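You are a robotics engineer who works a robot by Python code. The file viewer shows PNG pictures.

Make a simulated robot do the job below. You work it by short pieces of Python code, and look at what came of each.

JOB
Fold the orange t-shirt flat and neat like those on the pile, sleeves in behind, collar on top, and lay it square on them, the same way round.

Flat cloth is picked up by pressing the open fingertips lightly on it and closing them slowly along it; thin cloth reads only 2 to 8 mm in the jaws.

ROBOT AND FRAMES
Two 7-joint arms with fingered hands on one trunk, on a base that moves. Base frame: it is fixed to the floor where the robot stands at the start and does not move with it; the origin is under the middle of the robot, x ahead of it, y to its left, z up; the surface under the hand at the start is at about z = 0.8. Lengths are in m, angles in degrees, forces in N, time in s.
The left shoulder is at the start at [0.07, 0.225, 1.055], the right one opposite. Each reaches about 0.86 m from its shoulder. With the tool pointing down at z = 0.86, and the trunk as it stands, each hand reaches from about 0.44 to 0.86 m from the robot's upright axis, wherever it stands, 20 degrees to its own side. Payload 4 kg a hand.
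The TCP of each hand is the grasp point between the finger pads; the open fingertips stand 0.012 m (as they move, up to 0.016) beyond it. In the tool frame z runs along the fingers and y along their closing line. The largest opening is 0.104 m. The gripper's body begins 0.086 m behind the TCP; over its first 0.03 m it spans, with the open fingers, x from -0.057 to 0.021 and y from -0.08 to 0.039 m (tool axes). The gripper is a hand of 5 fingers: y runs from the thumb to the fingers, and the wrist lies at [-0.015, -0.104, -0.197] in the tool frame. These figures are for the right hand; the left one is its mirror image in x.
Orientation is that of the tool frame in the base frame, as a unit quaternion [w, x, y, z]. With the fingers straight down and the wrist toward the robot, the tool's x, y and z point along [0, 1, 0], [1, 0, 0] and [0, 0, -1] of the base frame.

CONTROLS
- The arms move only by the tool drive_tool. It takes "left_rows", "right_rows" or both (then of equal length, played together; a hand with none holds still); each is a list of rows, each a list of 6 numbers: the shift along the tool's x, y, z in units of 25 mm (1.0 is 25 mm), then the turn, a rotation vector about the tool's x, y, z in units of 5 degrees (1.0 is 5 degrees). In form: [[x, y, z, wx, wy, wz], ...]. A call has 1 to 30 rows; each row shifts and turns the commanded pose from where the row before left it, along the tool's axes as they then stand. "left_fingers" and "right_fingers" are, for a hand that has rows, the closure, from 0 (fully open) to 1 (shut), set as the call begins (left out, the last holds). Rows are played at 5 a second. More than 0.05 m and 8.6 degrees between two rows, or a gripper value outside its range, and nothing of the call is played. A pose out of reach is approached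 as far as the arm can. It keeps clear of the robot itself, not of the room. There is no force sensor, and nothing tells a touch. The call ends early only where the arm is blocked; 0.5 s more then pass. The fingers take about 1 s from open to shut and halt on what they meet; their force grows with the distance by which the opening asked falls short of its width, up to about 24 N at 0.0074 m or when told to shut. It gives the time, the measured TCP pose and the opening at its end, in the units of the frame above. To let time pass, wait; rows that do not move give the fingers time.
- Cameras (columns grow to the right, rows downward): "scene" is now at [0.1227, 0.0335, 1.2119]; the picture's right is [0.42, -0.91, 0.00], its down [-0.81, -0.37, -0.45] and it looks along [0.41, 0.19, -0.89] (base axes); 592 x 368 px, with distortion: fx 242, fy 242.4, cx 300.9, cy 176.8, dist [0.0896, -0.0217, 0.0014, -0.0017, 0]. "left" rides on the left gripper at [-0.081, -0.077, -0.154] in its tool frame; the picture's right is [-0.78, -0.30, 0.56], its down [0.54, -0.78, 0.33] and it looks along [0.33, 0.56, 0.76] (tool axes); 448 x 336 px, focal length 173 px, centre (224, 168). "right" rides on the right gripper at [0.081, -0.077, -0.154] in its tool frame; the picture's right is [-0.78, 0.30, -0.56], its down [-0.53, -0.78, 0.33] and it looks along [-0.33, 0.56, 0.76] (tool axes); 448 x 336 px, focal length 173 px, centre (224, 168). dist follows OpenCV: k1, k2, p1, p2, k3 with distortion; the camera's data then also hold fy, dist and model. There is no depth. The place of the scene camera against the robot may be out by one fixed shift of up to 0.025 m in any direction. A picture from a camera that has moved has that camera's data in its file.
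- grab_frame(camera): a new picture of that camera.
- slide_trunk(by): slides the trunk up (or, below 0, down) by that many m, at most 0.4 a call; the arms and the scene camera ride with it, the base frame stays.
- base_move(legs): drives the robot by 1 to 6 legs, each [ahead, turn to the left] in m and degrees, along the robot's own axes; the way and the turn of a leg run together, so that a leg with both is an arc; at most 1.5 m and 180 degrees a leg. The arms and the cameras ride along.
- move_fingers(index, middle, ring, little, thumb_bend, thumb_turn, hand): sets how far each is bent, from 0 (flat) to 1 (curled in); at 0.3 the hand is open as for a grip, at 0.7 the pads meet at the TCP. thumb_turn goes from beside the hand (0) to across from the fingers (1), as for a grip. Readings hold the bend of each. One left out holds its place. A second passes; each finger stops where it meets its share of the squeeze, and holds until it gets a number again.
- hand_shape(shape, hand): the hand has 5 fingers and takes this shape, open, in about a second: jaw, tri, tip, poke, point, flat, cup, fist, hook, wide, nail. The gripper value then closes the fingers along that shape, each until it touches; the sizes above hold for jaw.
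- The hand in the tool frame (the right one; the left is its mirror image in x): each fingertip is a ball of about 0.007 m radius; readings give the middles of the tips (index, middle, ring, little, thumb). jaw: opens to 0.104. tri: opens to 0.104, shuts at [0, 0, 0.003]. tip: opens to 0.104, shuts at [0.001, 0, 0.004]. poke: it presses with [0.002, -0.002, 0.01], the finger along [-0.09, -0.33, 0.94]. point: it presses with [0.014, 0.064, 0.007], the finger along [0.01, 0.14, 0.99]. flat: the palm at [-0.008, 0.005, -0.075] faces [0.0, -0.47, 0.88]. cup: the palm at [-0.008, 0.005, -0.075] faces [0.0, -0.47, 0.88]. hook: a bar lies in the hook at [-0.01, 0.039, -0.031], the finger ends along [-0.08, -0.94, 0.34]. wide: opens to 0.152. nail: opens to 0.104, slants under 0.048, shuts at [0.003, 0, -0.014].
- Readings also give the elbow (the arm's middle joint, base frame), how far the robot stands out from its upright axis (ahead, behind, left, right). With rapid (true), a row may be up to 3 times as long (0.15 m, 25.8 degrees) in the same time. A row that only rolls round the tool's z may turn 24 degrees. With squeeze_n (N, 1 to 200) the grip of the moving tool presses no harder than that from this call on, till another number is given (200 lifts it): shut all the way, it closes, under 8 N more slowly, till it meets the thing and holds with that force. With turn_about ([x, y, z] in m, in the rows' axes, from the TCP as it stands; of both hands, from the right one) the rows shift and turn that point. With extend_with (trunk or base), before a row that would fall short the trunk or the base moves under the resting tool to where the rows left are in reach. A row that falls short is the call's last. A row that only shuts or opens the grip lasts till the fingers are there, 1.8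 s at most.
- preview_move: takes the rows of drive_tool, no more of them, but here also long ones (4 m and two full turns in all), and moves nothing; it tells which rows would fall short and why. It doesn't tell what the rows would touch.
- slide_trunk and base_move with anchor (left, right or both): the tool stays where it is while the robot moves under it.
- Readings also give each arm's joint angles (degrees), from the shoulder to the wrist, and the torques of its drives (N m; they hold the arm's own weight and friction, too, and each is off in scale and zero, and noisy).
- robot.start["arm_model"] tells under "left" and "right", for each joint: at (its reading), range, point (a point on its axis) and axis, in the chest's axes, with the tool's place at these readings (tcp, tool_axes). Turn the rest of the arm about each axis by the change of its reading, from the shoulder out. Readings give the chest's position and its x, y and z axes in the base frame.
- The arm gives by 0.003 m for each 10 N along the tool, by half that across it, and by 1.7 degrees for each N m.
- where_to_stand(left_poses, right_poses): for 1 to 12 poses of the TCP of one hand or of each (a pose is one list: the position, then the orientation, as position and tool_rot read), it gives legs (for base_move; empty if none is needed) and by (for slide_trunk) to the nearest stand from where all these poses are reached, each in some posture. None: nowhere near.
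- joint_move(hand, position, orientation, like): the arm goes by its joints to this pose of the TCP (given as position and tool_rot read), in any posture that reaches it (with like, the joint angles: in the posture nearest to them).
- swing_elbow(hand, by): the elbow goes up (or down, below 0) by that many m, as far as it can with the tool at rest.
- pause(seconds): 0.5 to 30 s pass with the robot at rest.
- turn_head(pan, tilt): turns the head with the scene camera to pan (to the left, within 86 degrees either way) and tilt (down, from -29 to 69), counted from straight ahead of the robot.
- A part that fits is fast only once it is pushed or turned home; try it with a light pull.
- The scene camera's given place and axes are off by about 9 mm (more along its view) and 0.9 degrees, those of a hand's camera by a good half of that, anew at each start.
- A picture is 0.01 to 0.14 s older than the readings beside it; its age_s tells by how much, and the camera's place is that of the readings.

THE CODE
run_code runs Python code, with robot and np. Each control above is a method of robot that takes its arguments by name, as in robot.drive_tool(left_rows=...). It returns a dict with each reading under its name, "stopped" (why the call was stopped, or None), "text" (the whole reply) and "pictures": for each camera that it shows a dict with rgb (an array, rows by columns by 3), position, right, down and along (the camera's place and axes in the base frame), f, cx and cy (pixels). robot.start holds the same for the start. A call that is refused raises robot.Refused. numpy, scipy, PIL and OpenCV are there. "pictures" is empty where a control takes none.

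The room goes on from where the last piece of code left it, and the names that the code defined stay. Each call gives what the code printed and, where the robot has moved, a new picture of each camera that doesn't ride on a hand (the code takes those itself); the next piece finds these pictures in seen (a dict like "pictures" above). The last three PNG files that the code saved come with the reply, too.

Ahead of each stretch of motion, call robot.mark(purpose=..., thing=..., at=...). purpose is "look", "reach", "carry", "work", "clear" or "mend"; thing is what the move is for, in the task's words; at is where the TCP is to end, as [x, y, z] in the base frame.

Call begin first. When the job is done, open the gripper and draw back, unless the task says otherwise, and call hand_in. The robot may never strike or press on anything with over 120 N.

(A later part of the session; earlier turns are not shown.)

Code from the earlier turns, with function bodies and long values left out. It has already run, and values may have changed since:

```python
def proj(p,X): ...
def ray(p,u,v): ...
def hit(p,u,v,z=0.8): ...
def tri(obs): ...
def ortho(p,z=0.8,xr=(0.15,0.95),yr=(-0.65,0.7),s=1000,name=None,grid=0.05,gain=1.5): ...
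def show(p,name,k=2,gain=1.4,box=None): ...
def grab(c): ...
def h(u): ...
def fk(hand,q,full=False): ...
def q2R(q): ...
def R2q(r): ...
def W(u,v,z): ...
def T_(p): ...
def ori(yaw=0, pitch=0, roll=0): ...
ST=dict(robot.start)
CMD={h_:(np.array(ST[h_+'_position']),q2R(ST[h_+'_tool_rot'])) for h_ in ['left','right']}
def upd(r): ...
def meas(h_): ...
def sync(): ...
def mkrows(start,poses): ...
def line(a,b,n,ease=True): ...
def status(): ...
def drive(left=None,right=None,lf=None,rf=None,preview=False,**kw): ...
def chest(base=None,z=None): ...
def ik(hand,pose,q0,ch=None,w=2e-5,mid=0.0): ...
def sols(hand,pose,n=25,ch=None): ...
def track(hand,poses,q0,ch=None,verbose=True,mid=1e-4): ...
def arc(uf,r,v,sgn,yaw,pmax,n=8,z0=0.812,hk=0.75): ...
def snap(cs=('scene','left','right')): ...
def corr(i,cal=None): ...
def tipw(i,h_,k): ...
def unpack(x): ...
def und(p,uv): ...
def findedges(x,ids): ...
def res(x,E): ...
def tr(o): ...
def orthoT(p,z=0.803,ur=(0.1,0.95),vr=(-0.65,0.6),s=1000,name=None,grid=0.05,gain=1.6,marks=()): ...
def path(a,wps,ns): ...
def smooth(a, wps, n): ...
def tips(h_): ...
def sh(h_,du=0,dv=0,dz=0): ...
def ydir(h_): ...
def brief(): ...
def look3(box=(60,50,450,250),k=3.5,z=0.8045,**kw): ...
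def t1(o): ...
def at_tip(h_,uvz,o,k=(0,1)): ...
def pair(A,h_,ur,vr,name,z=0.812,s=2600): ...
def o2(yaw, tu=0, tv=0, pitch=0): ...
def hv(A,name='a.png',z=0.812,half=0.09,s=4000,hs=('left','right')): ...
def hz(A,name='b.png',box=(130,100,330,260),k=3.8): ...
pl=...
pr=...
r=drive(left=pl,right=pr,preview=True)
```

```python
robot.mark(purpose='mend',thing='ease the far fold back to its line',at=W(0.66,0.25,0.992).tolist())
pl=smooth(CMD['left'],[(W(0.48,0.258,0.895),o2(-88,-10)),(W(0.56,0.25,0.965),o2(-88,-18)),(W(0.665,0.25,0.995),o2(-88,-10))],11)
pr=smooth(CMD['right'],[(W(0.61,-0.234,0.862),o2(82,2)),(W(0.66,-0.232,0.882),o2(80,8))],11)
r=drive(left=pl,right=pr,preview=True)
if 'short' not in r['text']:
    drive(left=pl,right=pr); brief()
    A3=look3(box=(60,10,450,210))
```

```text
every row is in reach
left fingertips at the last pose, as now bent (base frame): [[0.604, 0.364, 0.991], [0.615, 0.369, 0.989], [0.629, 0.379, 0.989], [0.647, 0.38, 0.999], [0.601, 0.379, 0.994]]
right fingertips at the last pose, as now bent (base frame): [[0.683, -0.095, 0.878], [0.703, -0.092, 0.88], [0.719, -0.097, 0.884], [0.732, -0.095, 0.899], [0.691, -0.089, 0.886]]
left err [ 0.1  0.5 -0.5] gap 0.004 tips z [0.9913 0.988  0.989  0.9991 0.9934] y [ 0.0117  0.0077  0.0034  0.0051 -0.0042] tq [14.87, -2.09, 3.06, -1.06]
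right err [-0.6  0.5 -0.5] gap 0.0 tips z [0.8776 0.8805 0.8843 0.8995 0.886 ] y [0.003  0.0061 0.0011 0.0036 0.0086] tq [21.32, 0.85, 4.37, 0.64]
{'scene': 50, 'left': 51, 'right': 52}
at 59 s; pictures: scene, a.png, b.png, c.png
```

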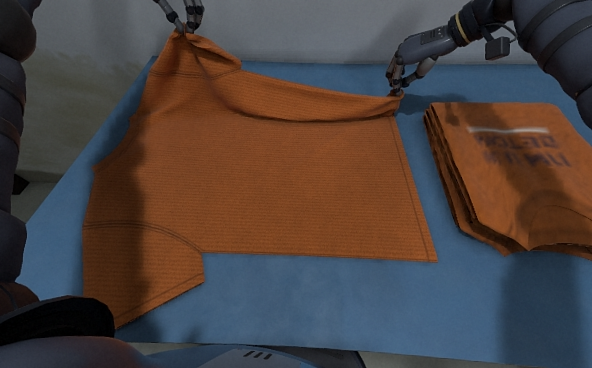

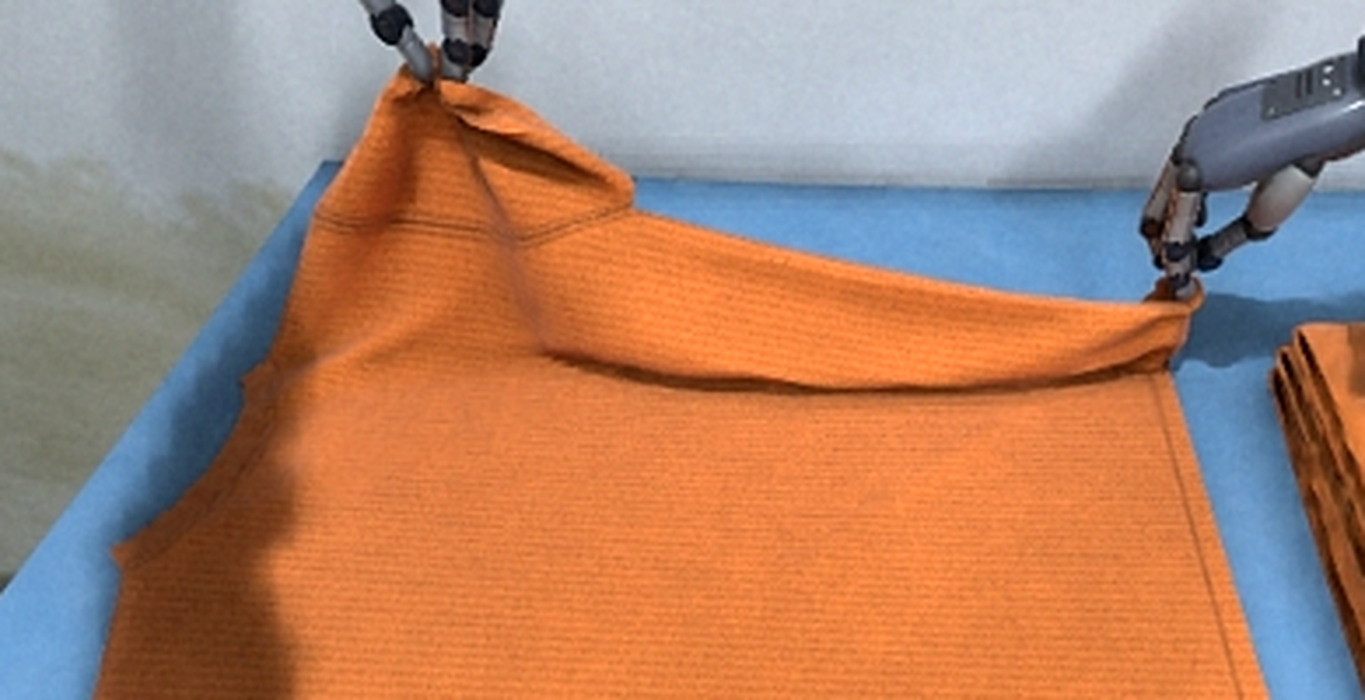

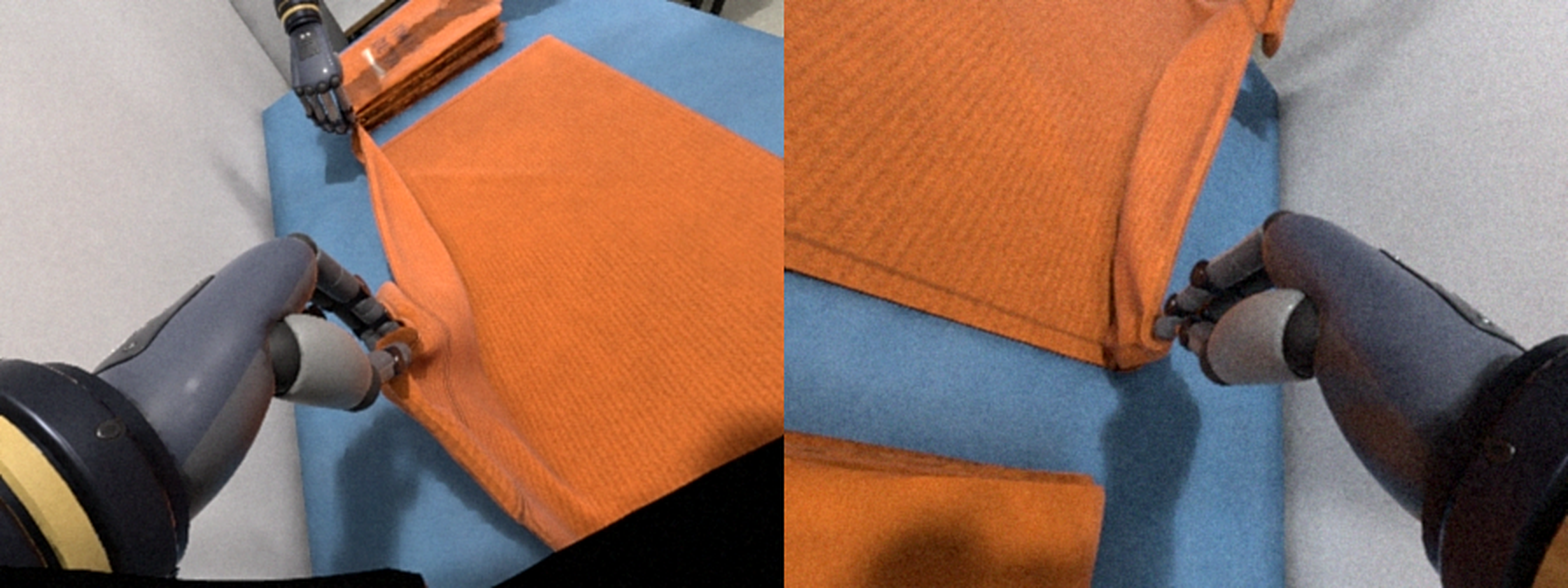

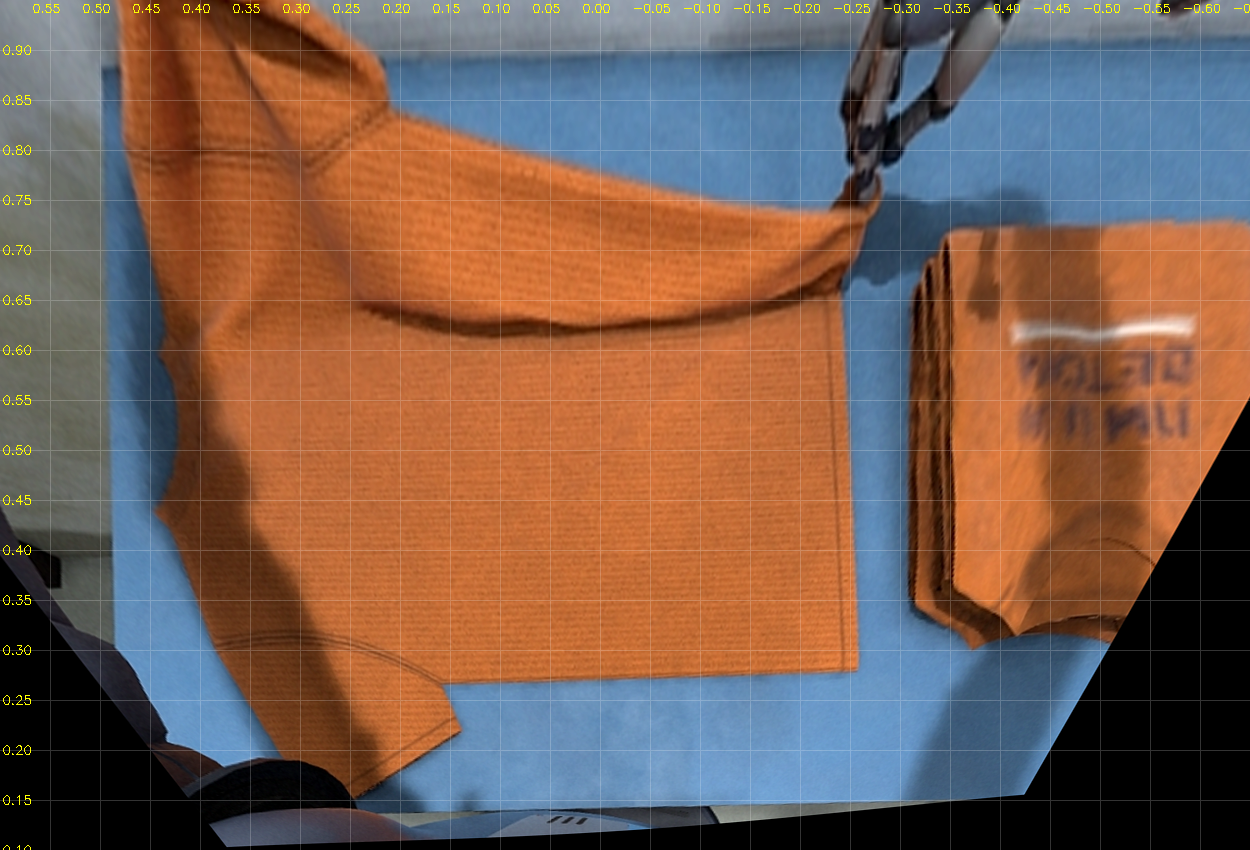

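```python
pl1=line(CMD['left'],(W(0.695,0.276,1.000),o2(-85,-2)),5); pr1=line(CMD['right'],(W(0.716,-0.233,0.880),o2(78,20)),5)
pl=smooth(pl1[-1],[(W(0.64,0.266,0.985),o2(-86,-12)),(W(0.56,0.258,0.955),o2(-88,-20)),(W(0.49,0.256,0.895),o2(-88,-14)),(W(0.462,0.255,0.84),o2(-88,-4))],16)
pr=smooth(pr1[-1],[(W(0.672,-0.234,0.880),o2(80,10)),(W(0.625,-0.235,0.867),o2(82,2)),(W(0.594,-0.236,0.847),o2(84,2)),(W(0.583,-0.236,0.830),o2(84,4))],16)
r=drive(left=pl1+pl,right=pr1+pr,preview=True)
if 'short' not in r['text']:
    robot.mark(purpose='mend',thing='lay the far side of the orange t-shirt on its line',at=pl[-1][0].tolist())
    drive(left=pl1+pl,right=pr1+pr); brief()
    A3=look3()
```

```text
every row is in reach
left fingertips at the last pose, as now bent (base frame): [[0.404, 0.329, 0.836], [0.415, 0.335, 0.835], [0.43, 0.344, 0.837], [0.446, 0.345, 0.849], [0.401, 0.344, 0.839]]
right fingertips at the last pose, as now bent (base frame): [[0.607, -0.115, 0.826], [0.628, -0.11, 0.827], [0.644, -0.114, 0.831], [0.658, -0.111, 0.845], [0.616, -0.108, 0.834]]
left err [-0.1 -0.1 -0.5] gap 0.0038 tips z [0.8362 0.834  0.8369 0.8486 0.8382] y [ 0.0117  0.0077  0.0034  0.0051 -0.0042] tq [6.17, 2.06, 6.6, -1.86]
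right err [-0.7  0.  -0.2] gap 0.0 tips z [0.8259 0.8277 0.8307 0.8449 0.8338] y [0.0021 0.0054 0.0011 0.0036 0.0098] tq [19.88, 0.41, 5.64, 0.02]
{'scene': 53, 'left': 54, 'right': 55}
at 64 s; pictures: scene, a.png, b.png, c.png
```

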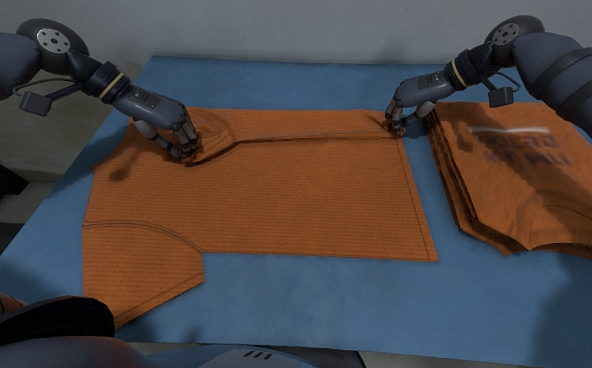

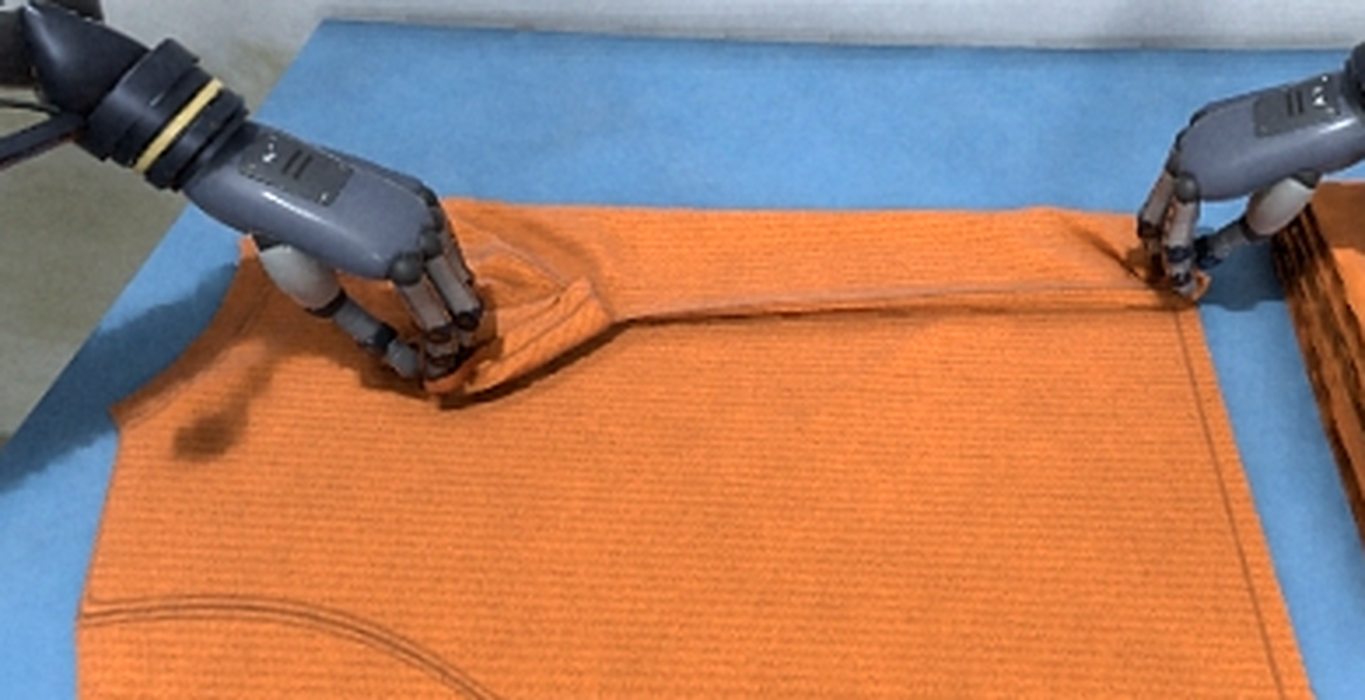

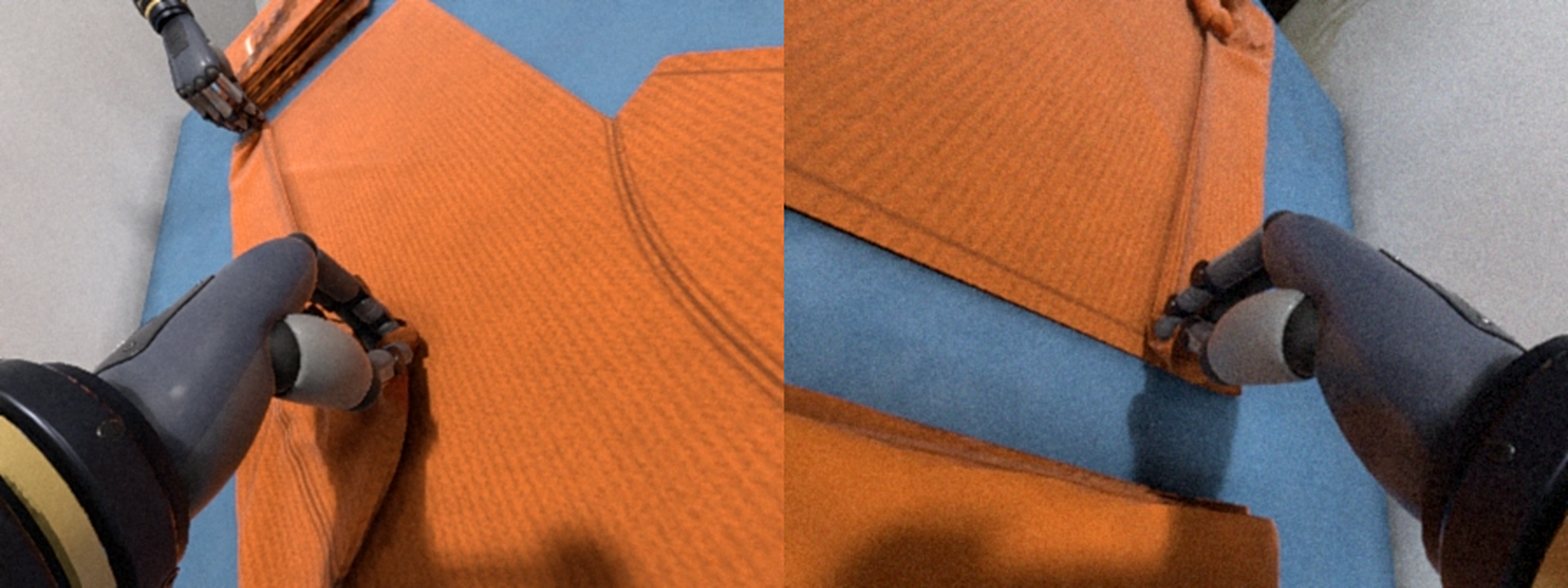

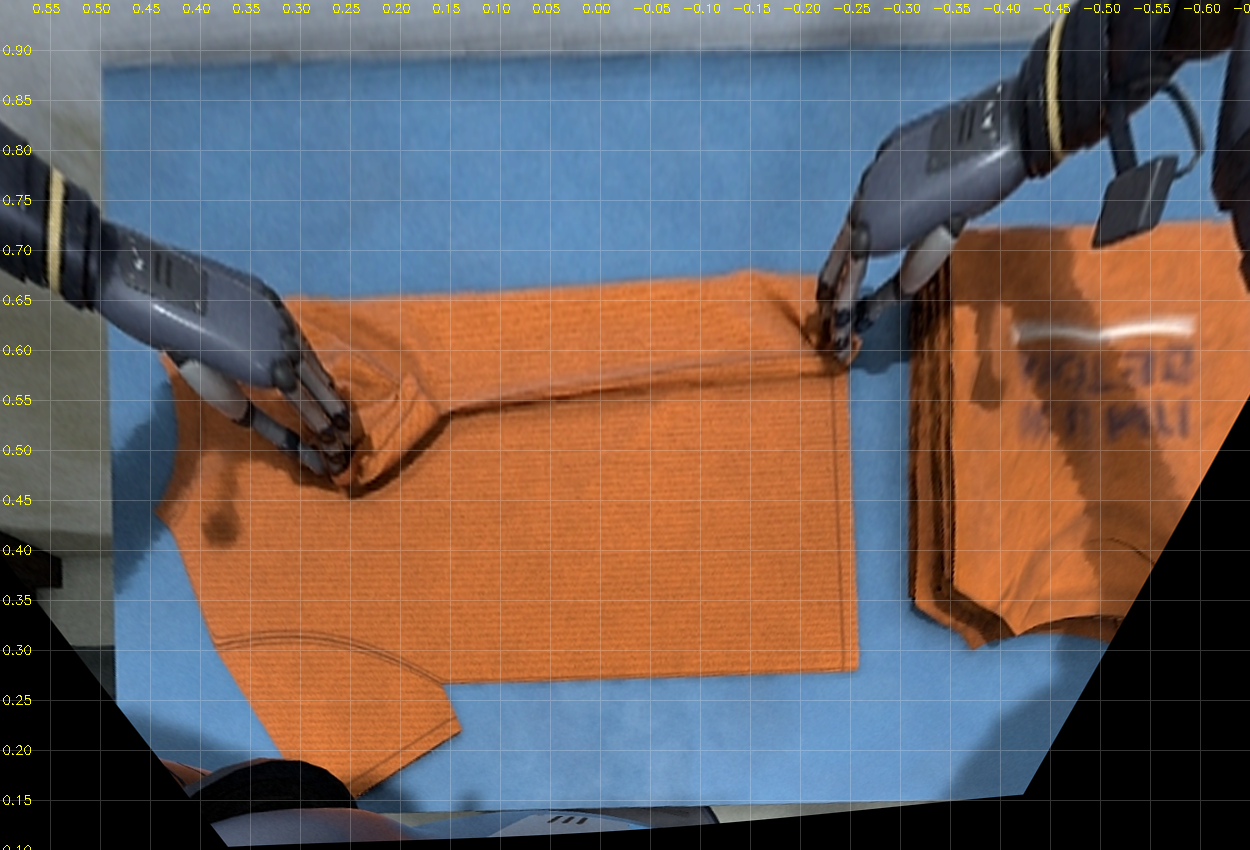

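```python
drive(left=line(CMD['left'],(W(0.459,0.255,0.824),o2(-88,0)),3),right=line(CMD['right'],(W(0.572,-0.237,0.822),o2(84,4)),3))
robot.mark(purpose='clear',thing='far side of the orange t-shirt',at=W(0.459,0.262,0.865).tolist())
drive(left=[CMD['left']]*2+line(CMD['left'],sh('left',dz=0.045,dv=0.012),4),right=[CMD['right']]*2+line(CMD['right'],sh('right',dz=0.045,dv=-0.004),4),lf=0.62,rf=0.62); brief()
A3=look3()
```

```text
left err [-0.3  0.2  0. ] gap 0.0394 tips z [0.865  0.8651 0.8695 0.8807 0.8655] y [ 0.0269  0.027   0.0273  0.0292 -0.0272] tq [5.37, 1.01, 6.63, -1.84]
right err [-0.8  0.3 -0.7] gap 0.0394 tips z [0.8617 0.8636 0.8688 0.8809 0.8631] y [ 0.0271  0.0265  0.0261  0.0293 -0.0279] tq [19.95, 0.33, 6.23, -0.36]
{'scene': 56, 'left': 57, 'right': 58}
at 68 s; pictures: scene, a.png, b.png, c.png
```

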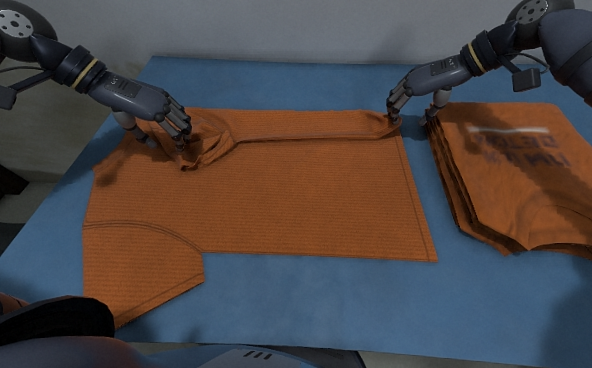

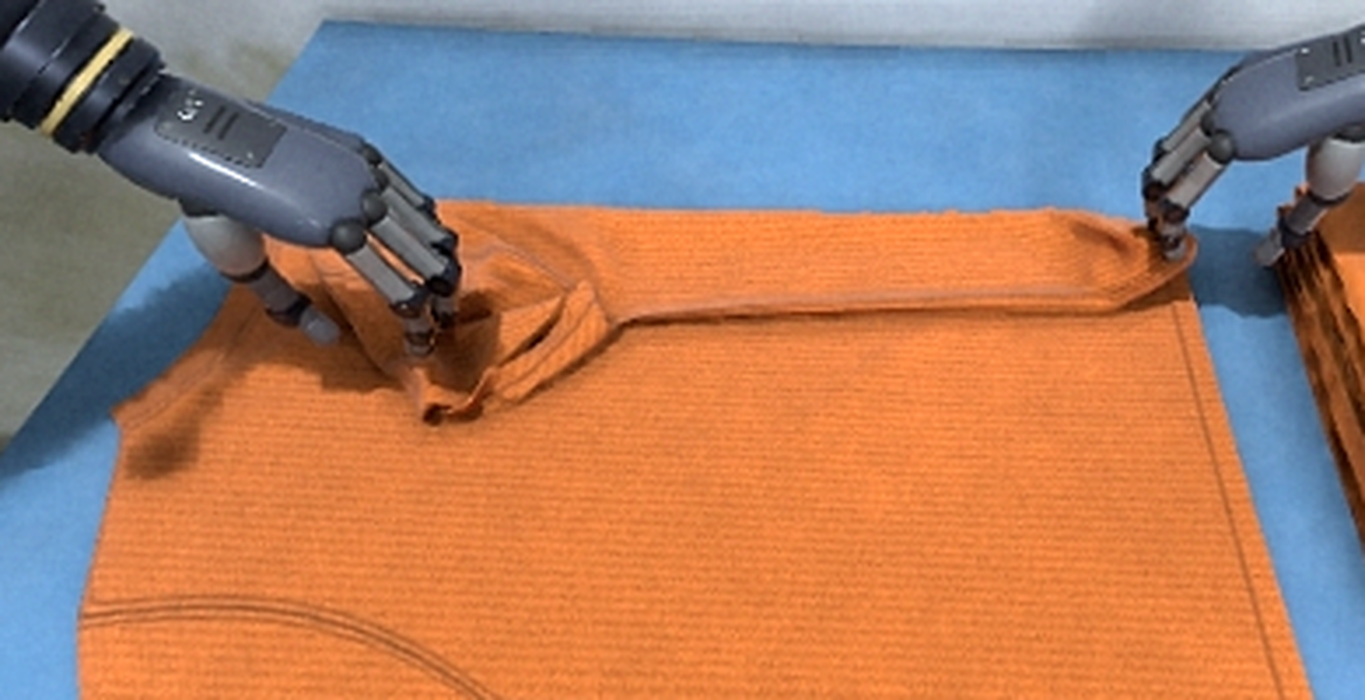

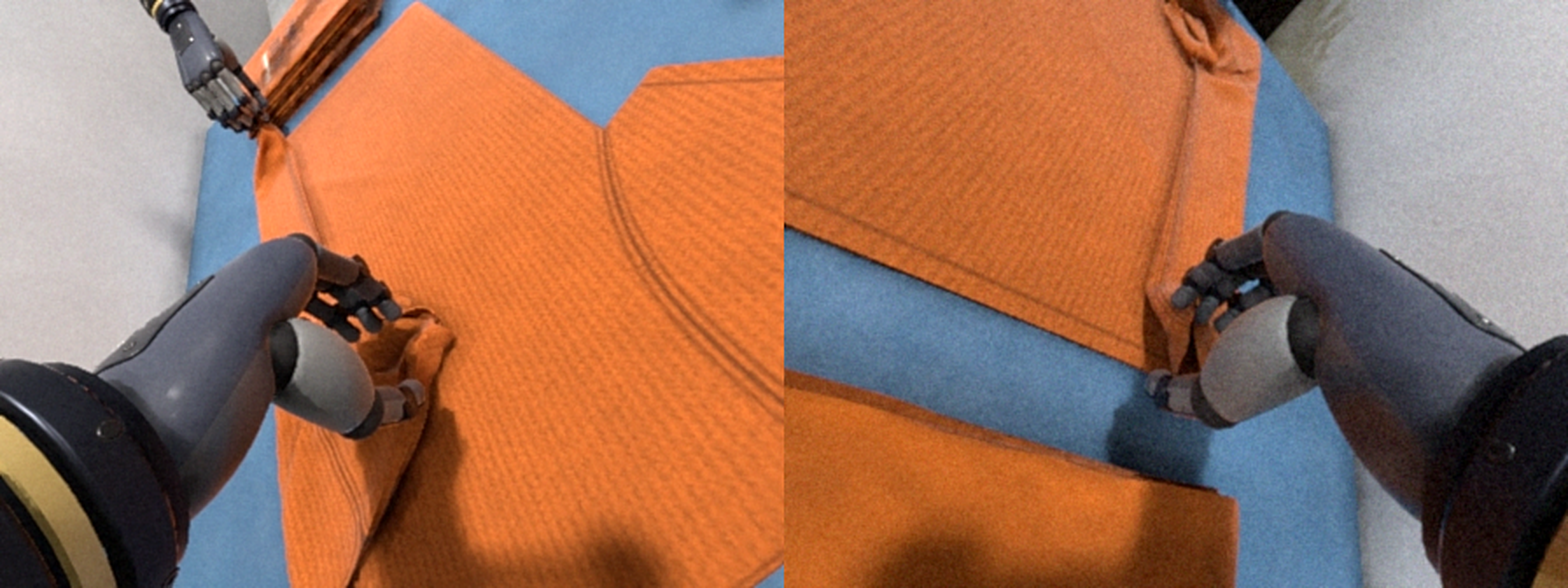

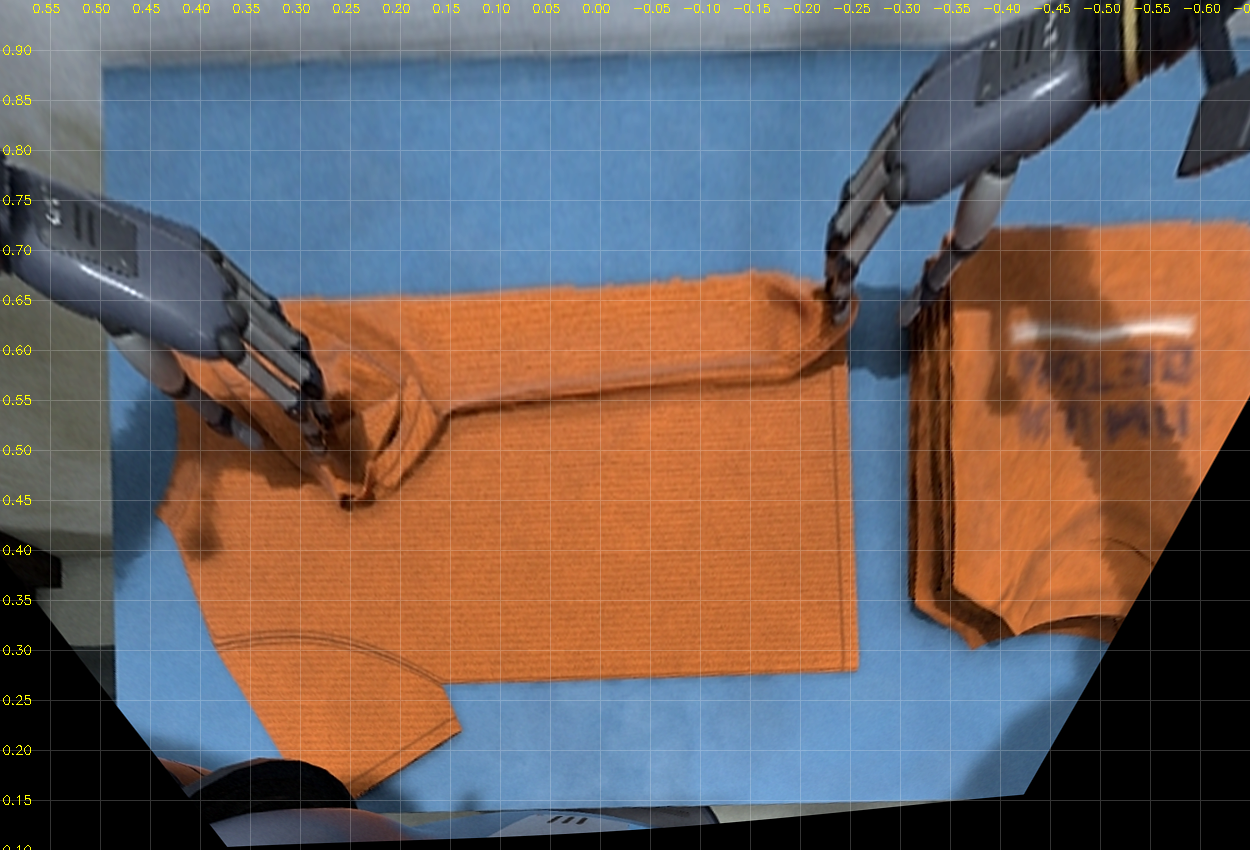

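```python
show(A3['scene'],'a.png',k=10,box=(345,80,455,155),gain=2.2)
show(A3['right'],'b.png',k=8,box=(185,120,295,250),gain=2.6)
show(A3['left'],'c.png',k=10,box=(115,40,195,120),gain=2.2)
print(tips('right').round(3))
```

```text
[[ 0.568 -0.213  0.862]
 [ 0.585 -0.215  0.864]
 [ 0.602 -0.218  0.869]
 [ 0.616 -0.216  0.881]
 [ 0.569 -0.268  0.863]]
at 68 s; pictures: a.png, b.png, c.png
```

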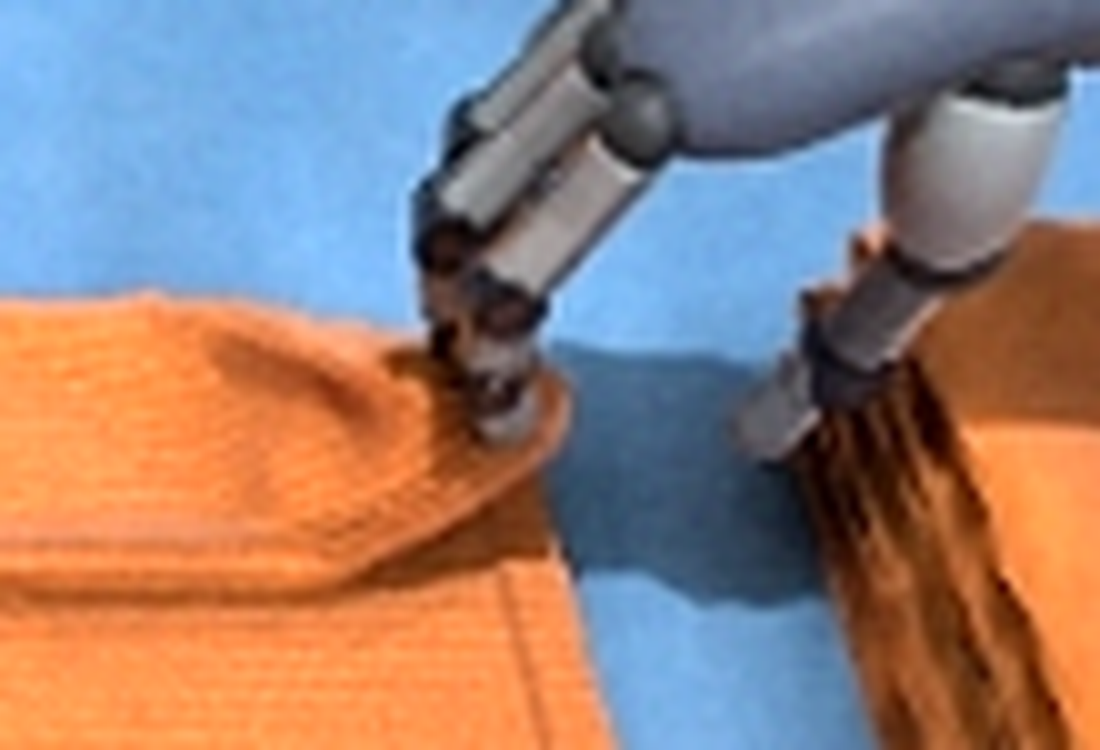

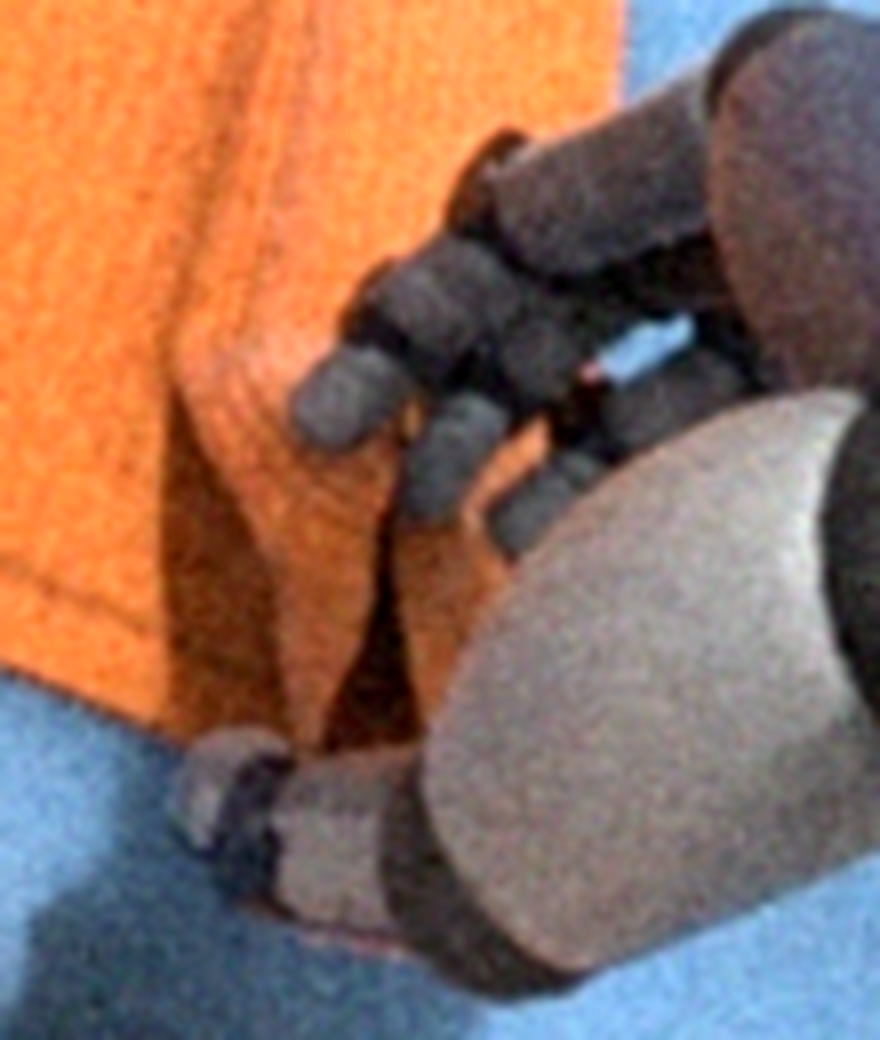

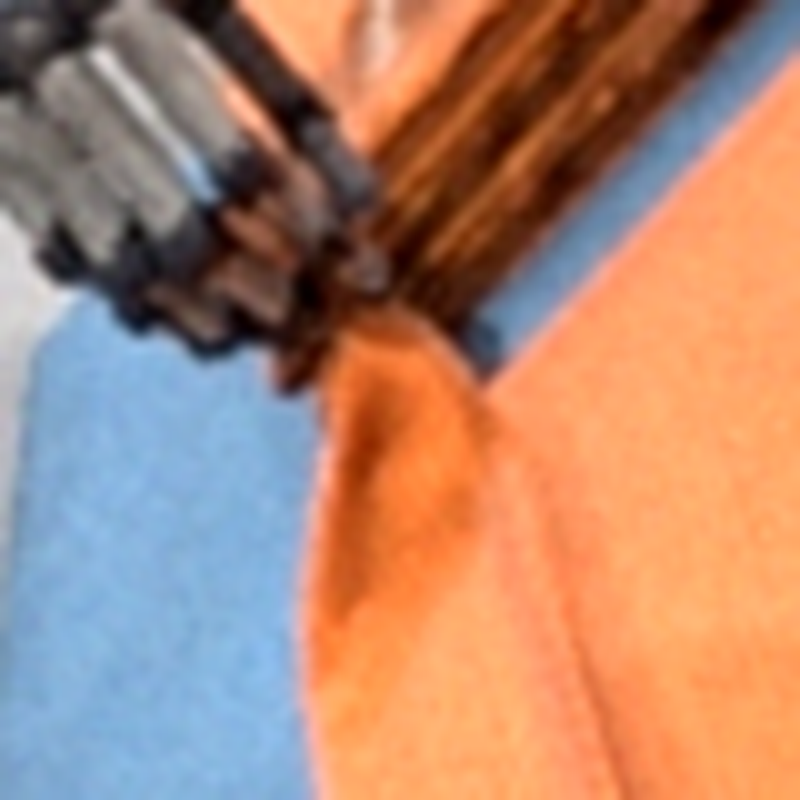

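```python
print('corner',t1([(58,224,213),(56,401.5,119)]))
print('kink',t1([(58,207,165),(56,378,139)]))
for i in (56,57,58):
    print(i,[proj(corr(i),W(*t)).round(1).tolist() for t in tips('right')])
for z in (0.82,0.835,0.85): print(z,T_(hit(corr(57),152,71,z)).round(3),T_(hit(corr(56),400,117,z)).round(3),T_(hit(corr(58),234,180,z)).round(3),T_(hit(corr(58),224,213,z)).round(3))
```

```text
corner (array([ 0.6077, -0.2452,  0.83  ]), array([0.006, 0.006]))
kink (array([ 0.5664, -0.188 ,  0.8094]), array([0.0011, 0.0011]))
56 [[395.4, 122.0], [395.7, 116.5], [396.4, 109.8], [396.5, 101.4], [421.2, 122.4]]
57 [[150.6, 67.4], [146.4, 70.4], [141.2, 72.8], [134.3, 73.3], [149.5, 58.4]]
58 [[225.8, 169.9], [237.0, 177.6], [250.0, 184.5], [265.9, 186.0], [214.5, 217.0]]
0.82 [ 0.612 -0.32   0.82 ] [ 0.635 -0.248  0.82 ] [ 0.612 -0.192  0.82 ] [ 0.608 -0.245  0.82 ]
0.835 [ 0.595 -0.272  0.835] [ 0.617 -0.24   0.835] [ 0.602 -0.202  0.835] [ 0.598 -0.251  0.835]
0.85 [ 0.578 -0.223  0.85 ] [ 0.6   -0.232  0.85 ] [ 0.591 -0.212  0.85 ] [ 0.587 -0.256  0.85 ]
at 68 s; pictures: none, as the robot has not moved
```

```python
robot.mark(purpose='mend',thing='free the hem corner from the fingertip',at=W(0.555,-0.252,0.848).tolist())
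drive(right=line(CMD['right'],(W(0.552,-0.252,0.848),o2(84,0,0,10)),5),rf=0.25); brief()
A3=snap()
show(A3['scene'],'a.png',k=10,box=(345,80,455,165),gain=2.2)
show(A3['right'],'b.png',k=7,box=(175,110,305,250),gain=2.6)
show(A3['left'],'c.png',k=10,box=(115,40,195,120),gain=2.2)
```

```text
left err [-0.3  0.5 -0.3] gap 0.0394 tips z [0.8647 0.8648 0.8692 0.8804 0.8652] y [ 0.0269  0.027   0.0273  0.0292 -0.0272] tq [5.24, 1.41, 6.71, -2.1]
right err [-0.5  0.7 -0.3] gap 0.0788 tips z [0.8522 0.8519 0.8562 0.8699 0.8373] y [ 0.0464  0.0458  0.0476  0.0478 -0.047 ] tq [18.63, 1.77, 5.8, 0.44]
{'scene': 59, 'left': 60, 'right': 61}
at 69 s; pictures: scene, a.png, b.png, c.png
```

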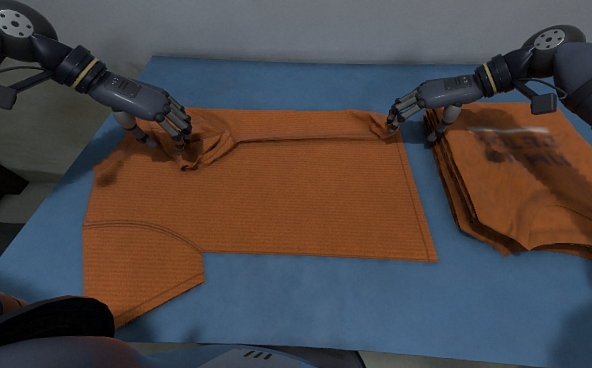

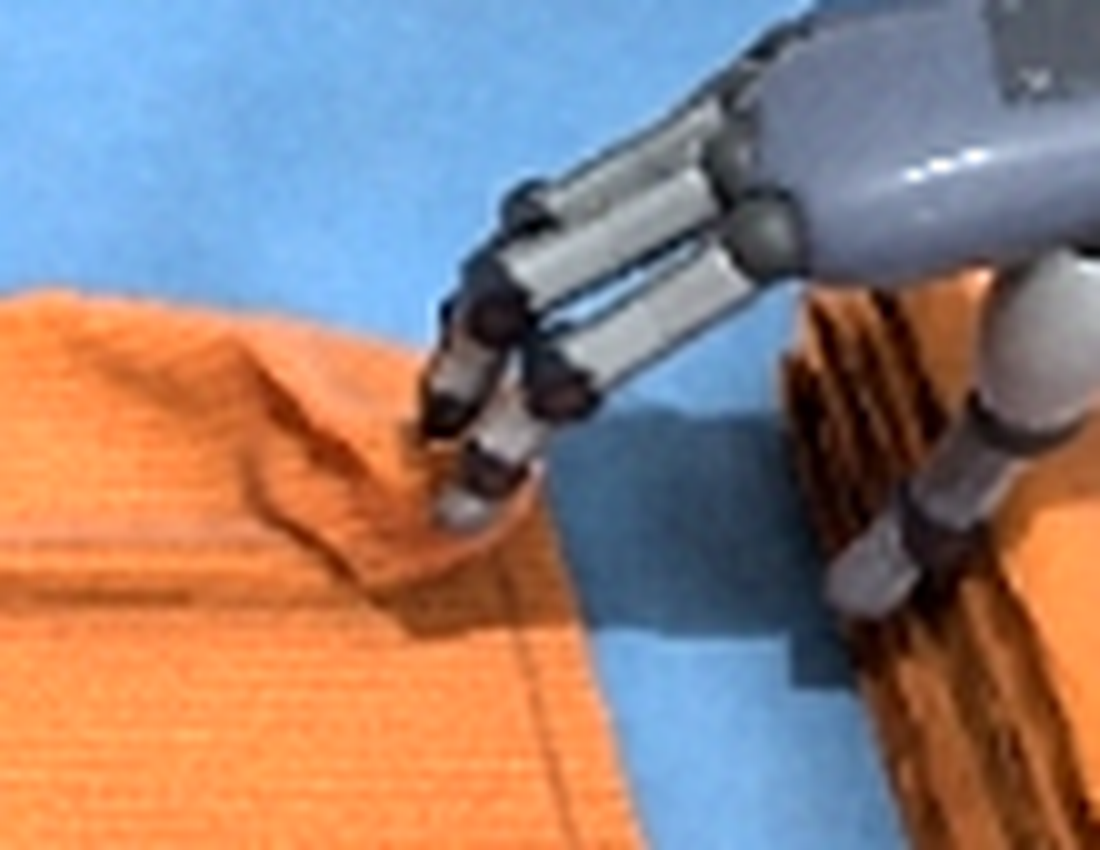

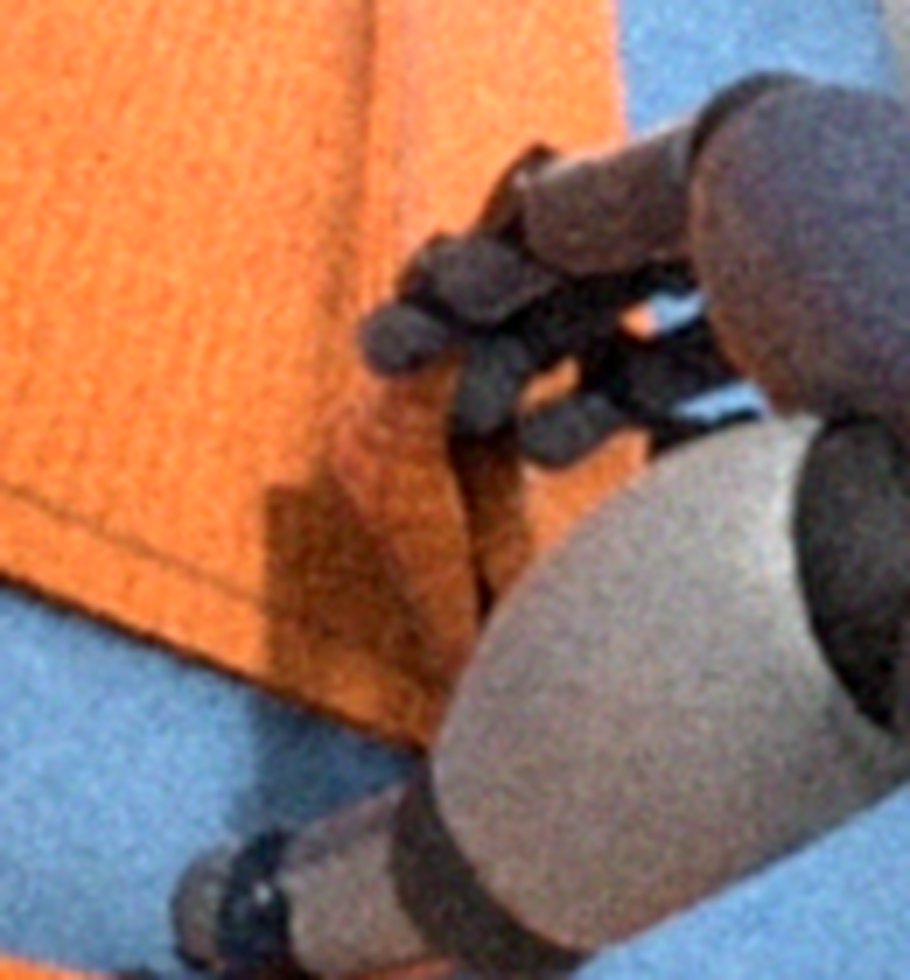

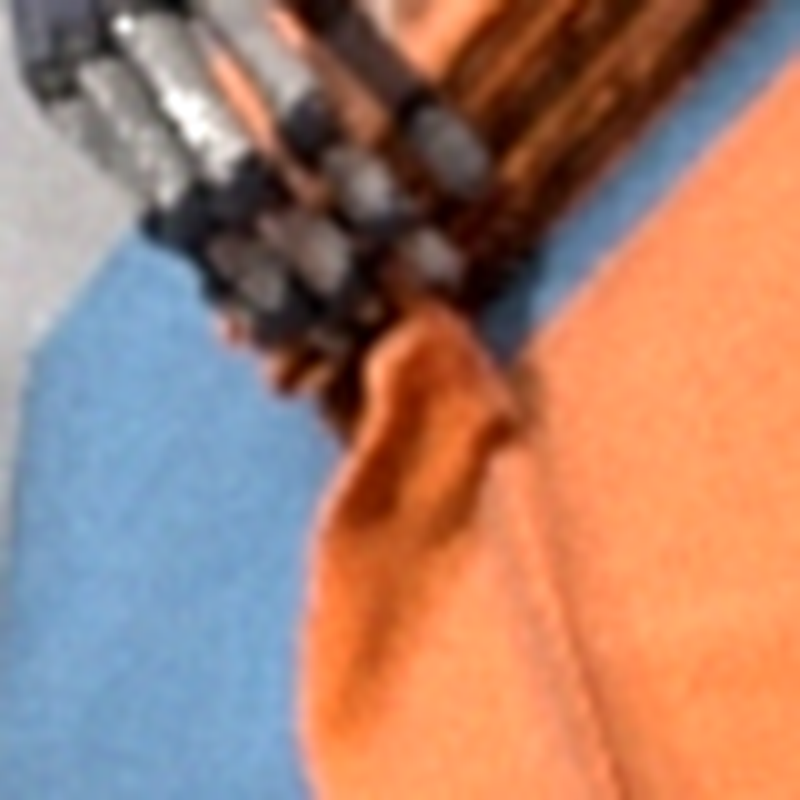

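```python
print(ST['right_bend'])
upd(robot.move_fingers(hand='right',index=0.64,middle=0.36,ring=0.36,little=0.36)); print(ST['right_bend'],tips('right').round(3))
A3=snap()
show(A3['scene'],'a.png',k=10,box=(345,80,455,165),gain=2.2)
show(A3['right'],'b.png',k=7,box=(175,110,305,250),gain=2.6)
show(A3['left'],'c.png',k=10,box=(115,40,195,120),gain=2.2)
```

```text
[0.4, 0.4, 0.4, 0.4, 0.39, 0.99]
[0.63, 0.36, 0.36, 0.38, 0.39, 0.99] [[ 0.547 -0.235  0.846]
 [ 0.568 -0.202  0.853]
 [ 0.585 -0.204  0.856]
 [ 0.599 -0.21   0.872]
 [ 0.547 -0.297  0.837]]
{'scene': 62, 'left': 63, 'right': 64}
at 70 s; pictures: scene, a.png, b.png, c.png
```

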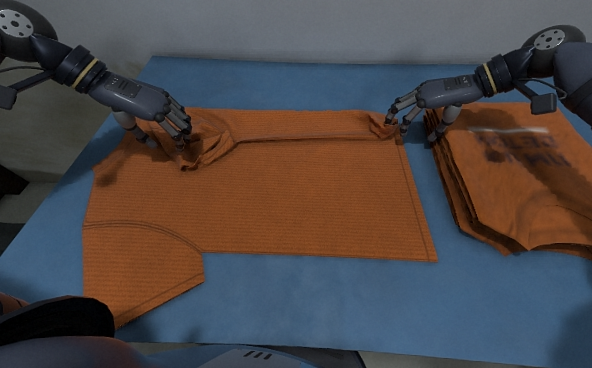

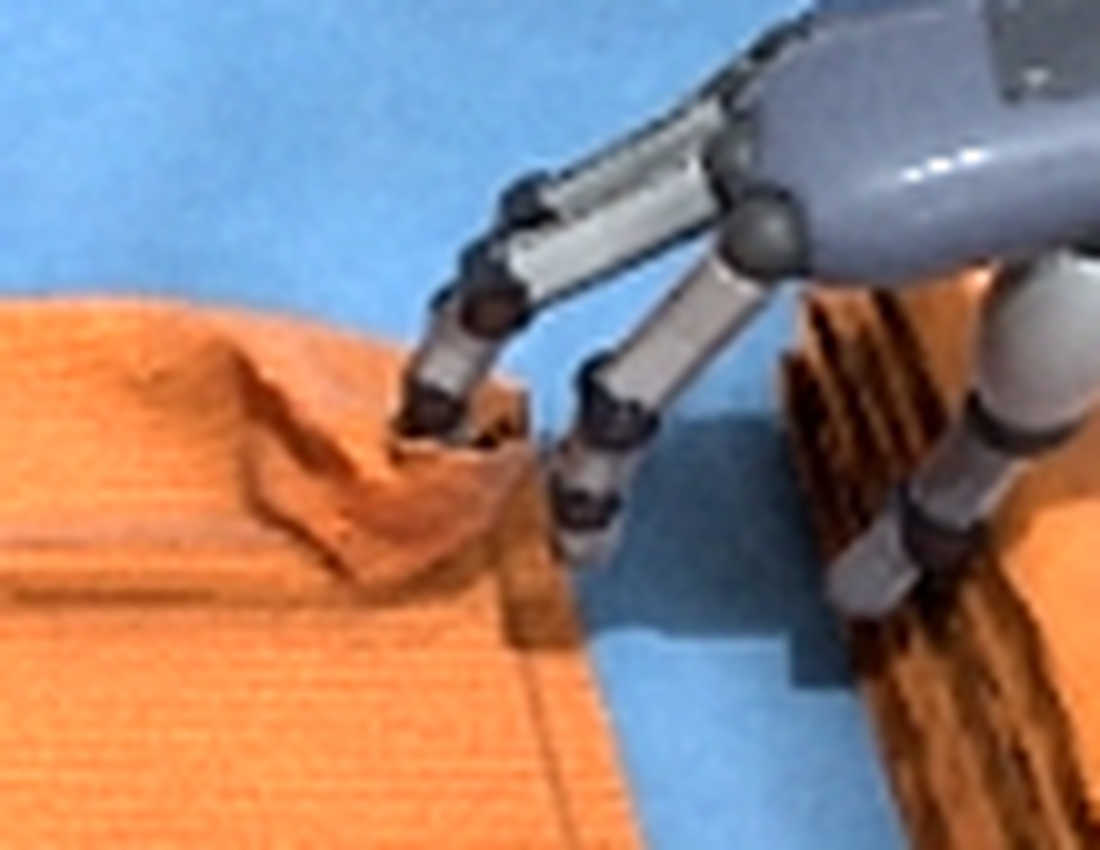

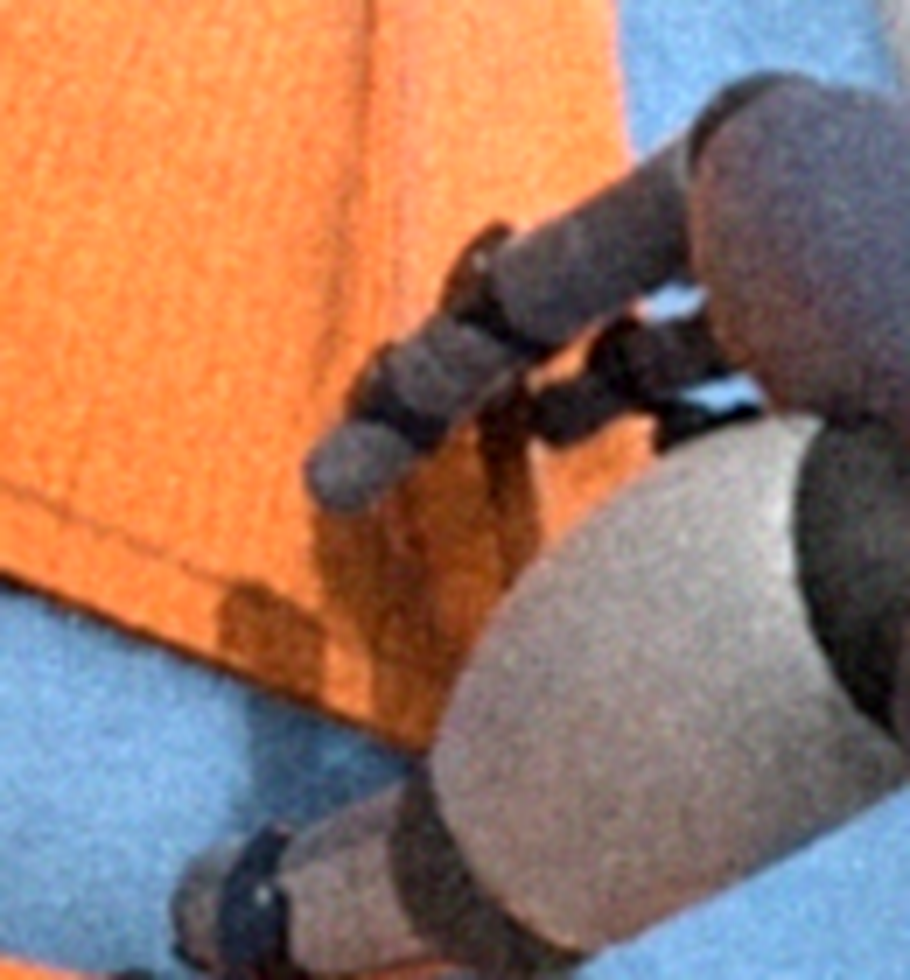

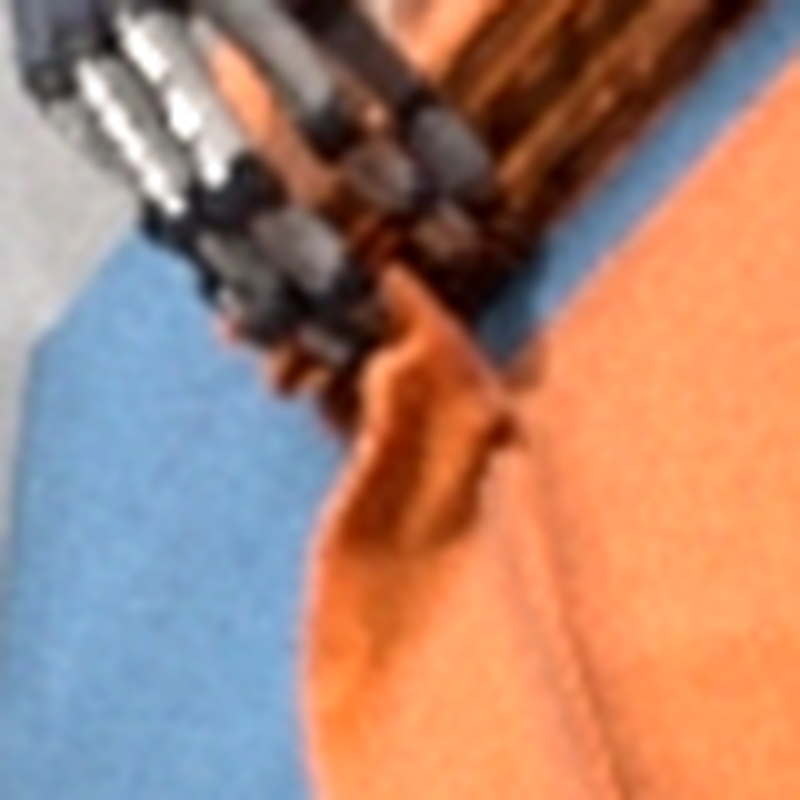

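```python
upd(robot.move_fingers(hand='right',index=0.9,middle=0.64,ring=0.2,little=0.2)); print(ST['right_bend'],tips('right').round(3))
A3=snap()
show(A3['scene'],'a.png',k=10,box=(345,80,455,165),gain=2.2)
show(A3['right'],'b.png',k=7,box=(175,110,305,250),gain=2.6)
show(A3['left'],'c.png',k=10,box=(115,40,195,120),gain=2.2)
```

```text
[0.8, 0.63, 0.2, 0.2, 0.4, 0.99] [[ 0.545 -0.266  0.857]
 [ 0.565 -0.236  0.847]
 [ 0.587 -0.185  0.865]
 [ 0.604 -0.198  0.882]
 [ 0.547 -0.297  0.837]]
{'scene': 65, 'left': 66, 'right': 67}
at 71 s; pictures: scene, a.png, b.png, c.png
```

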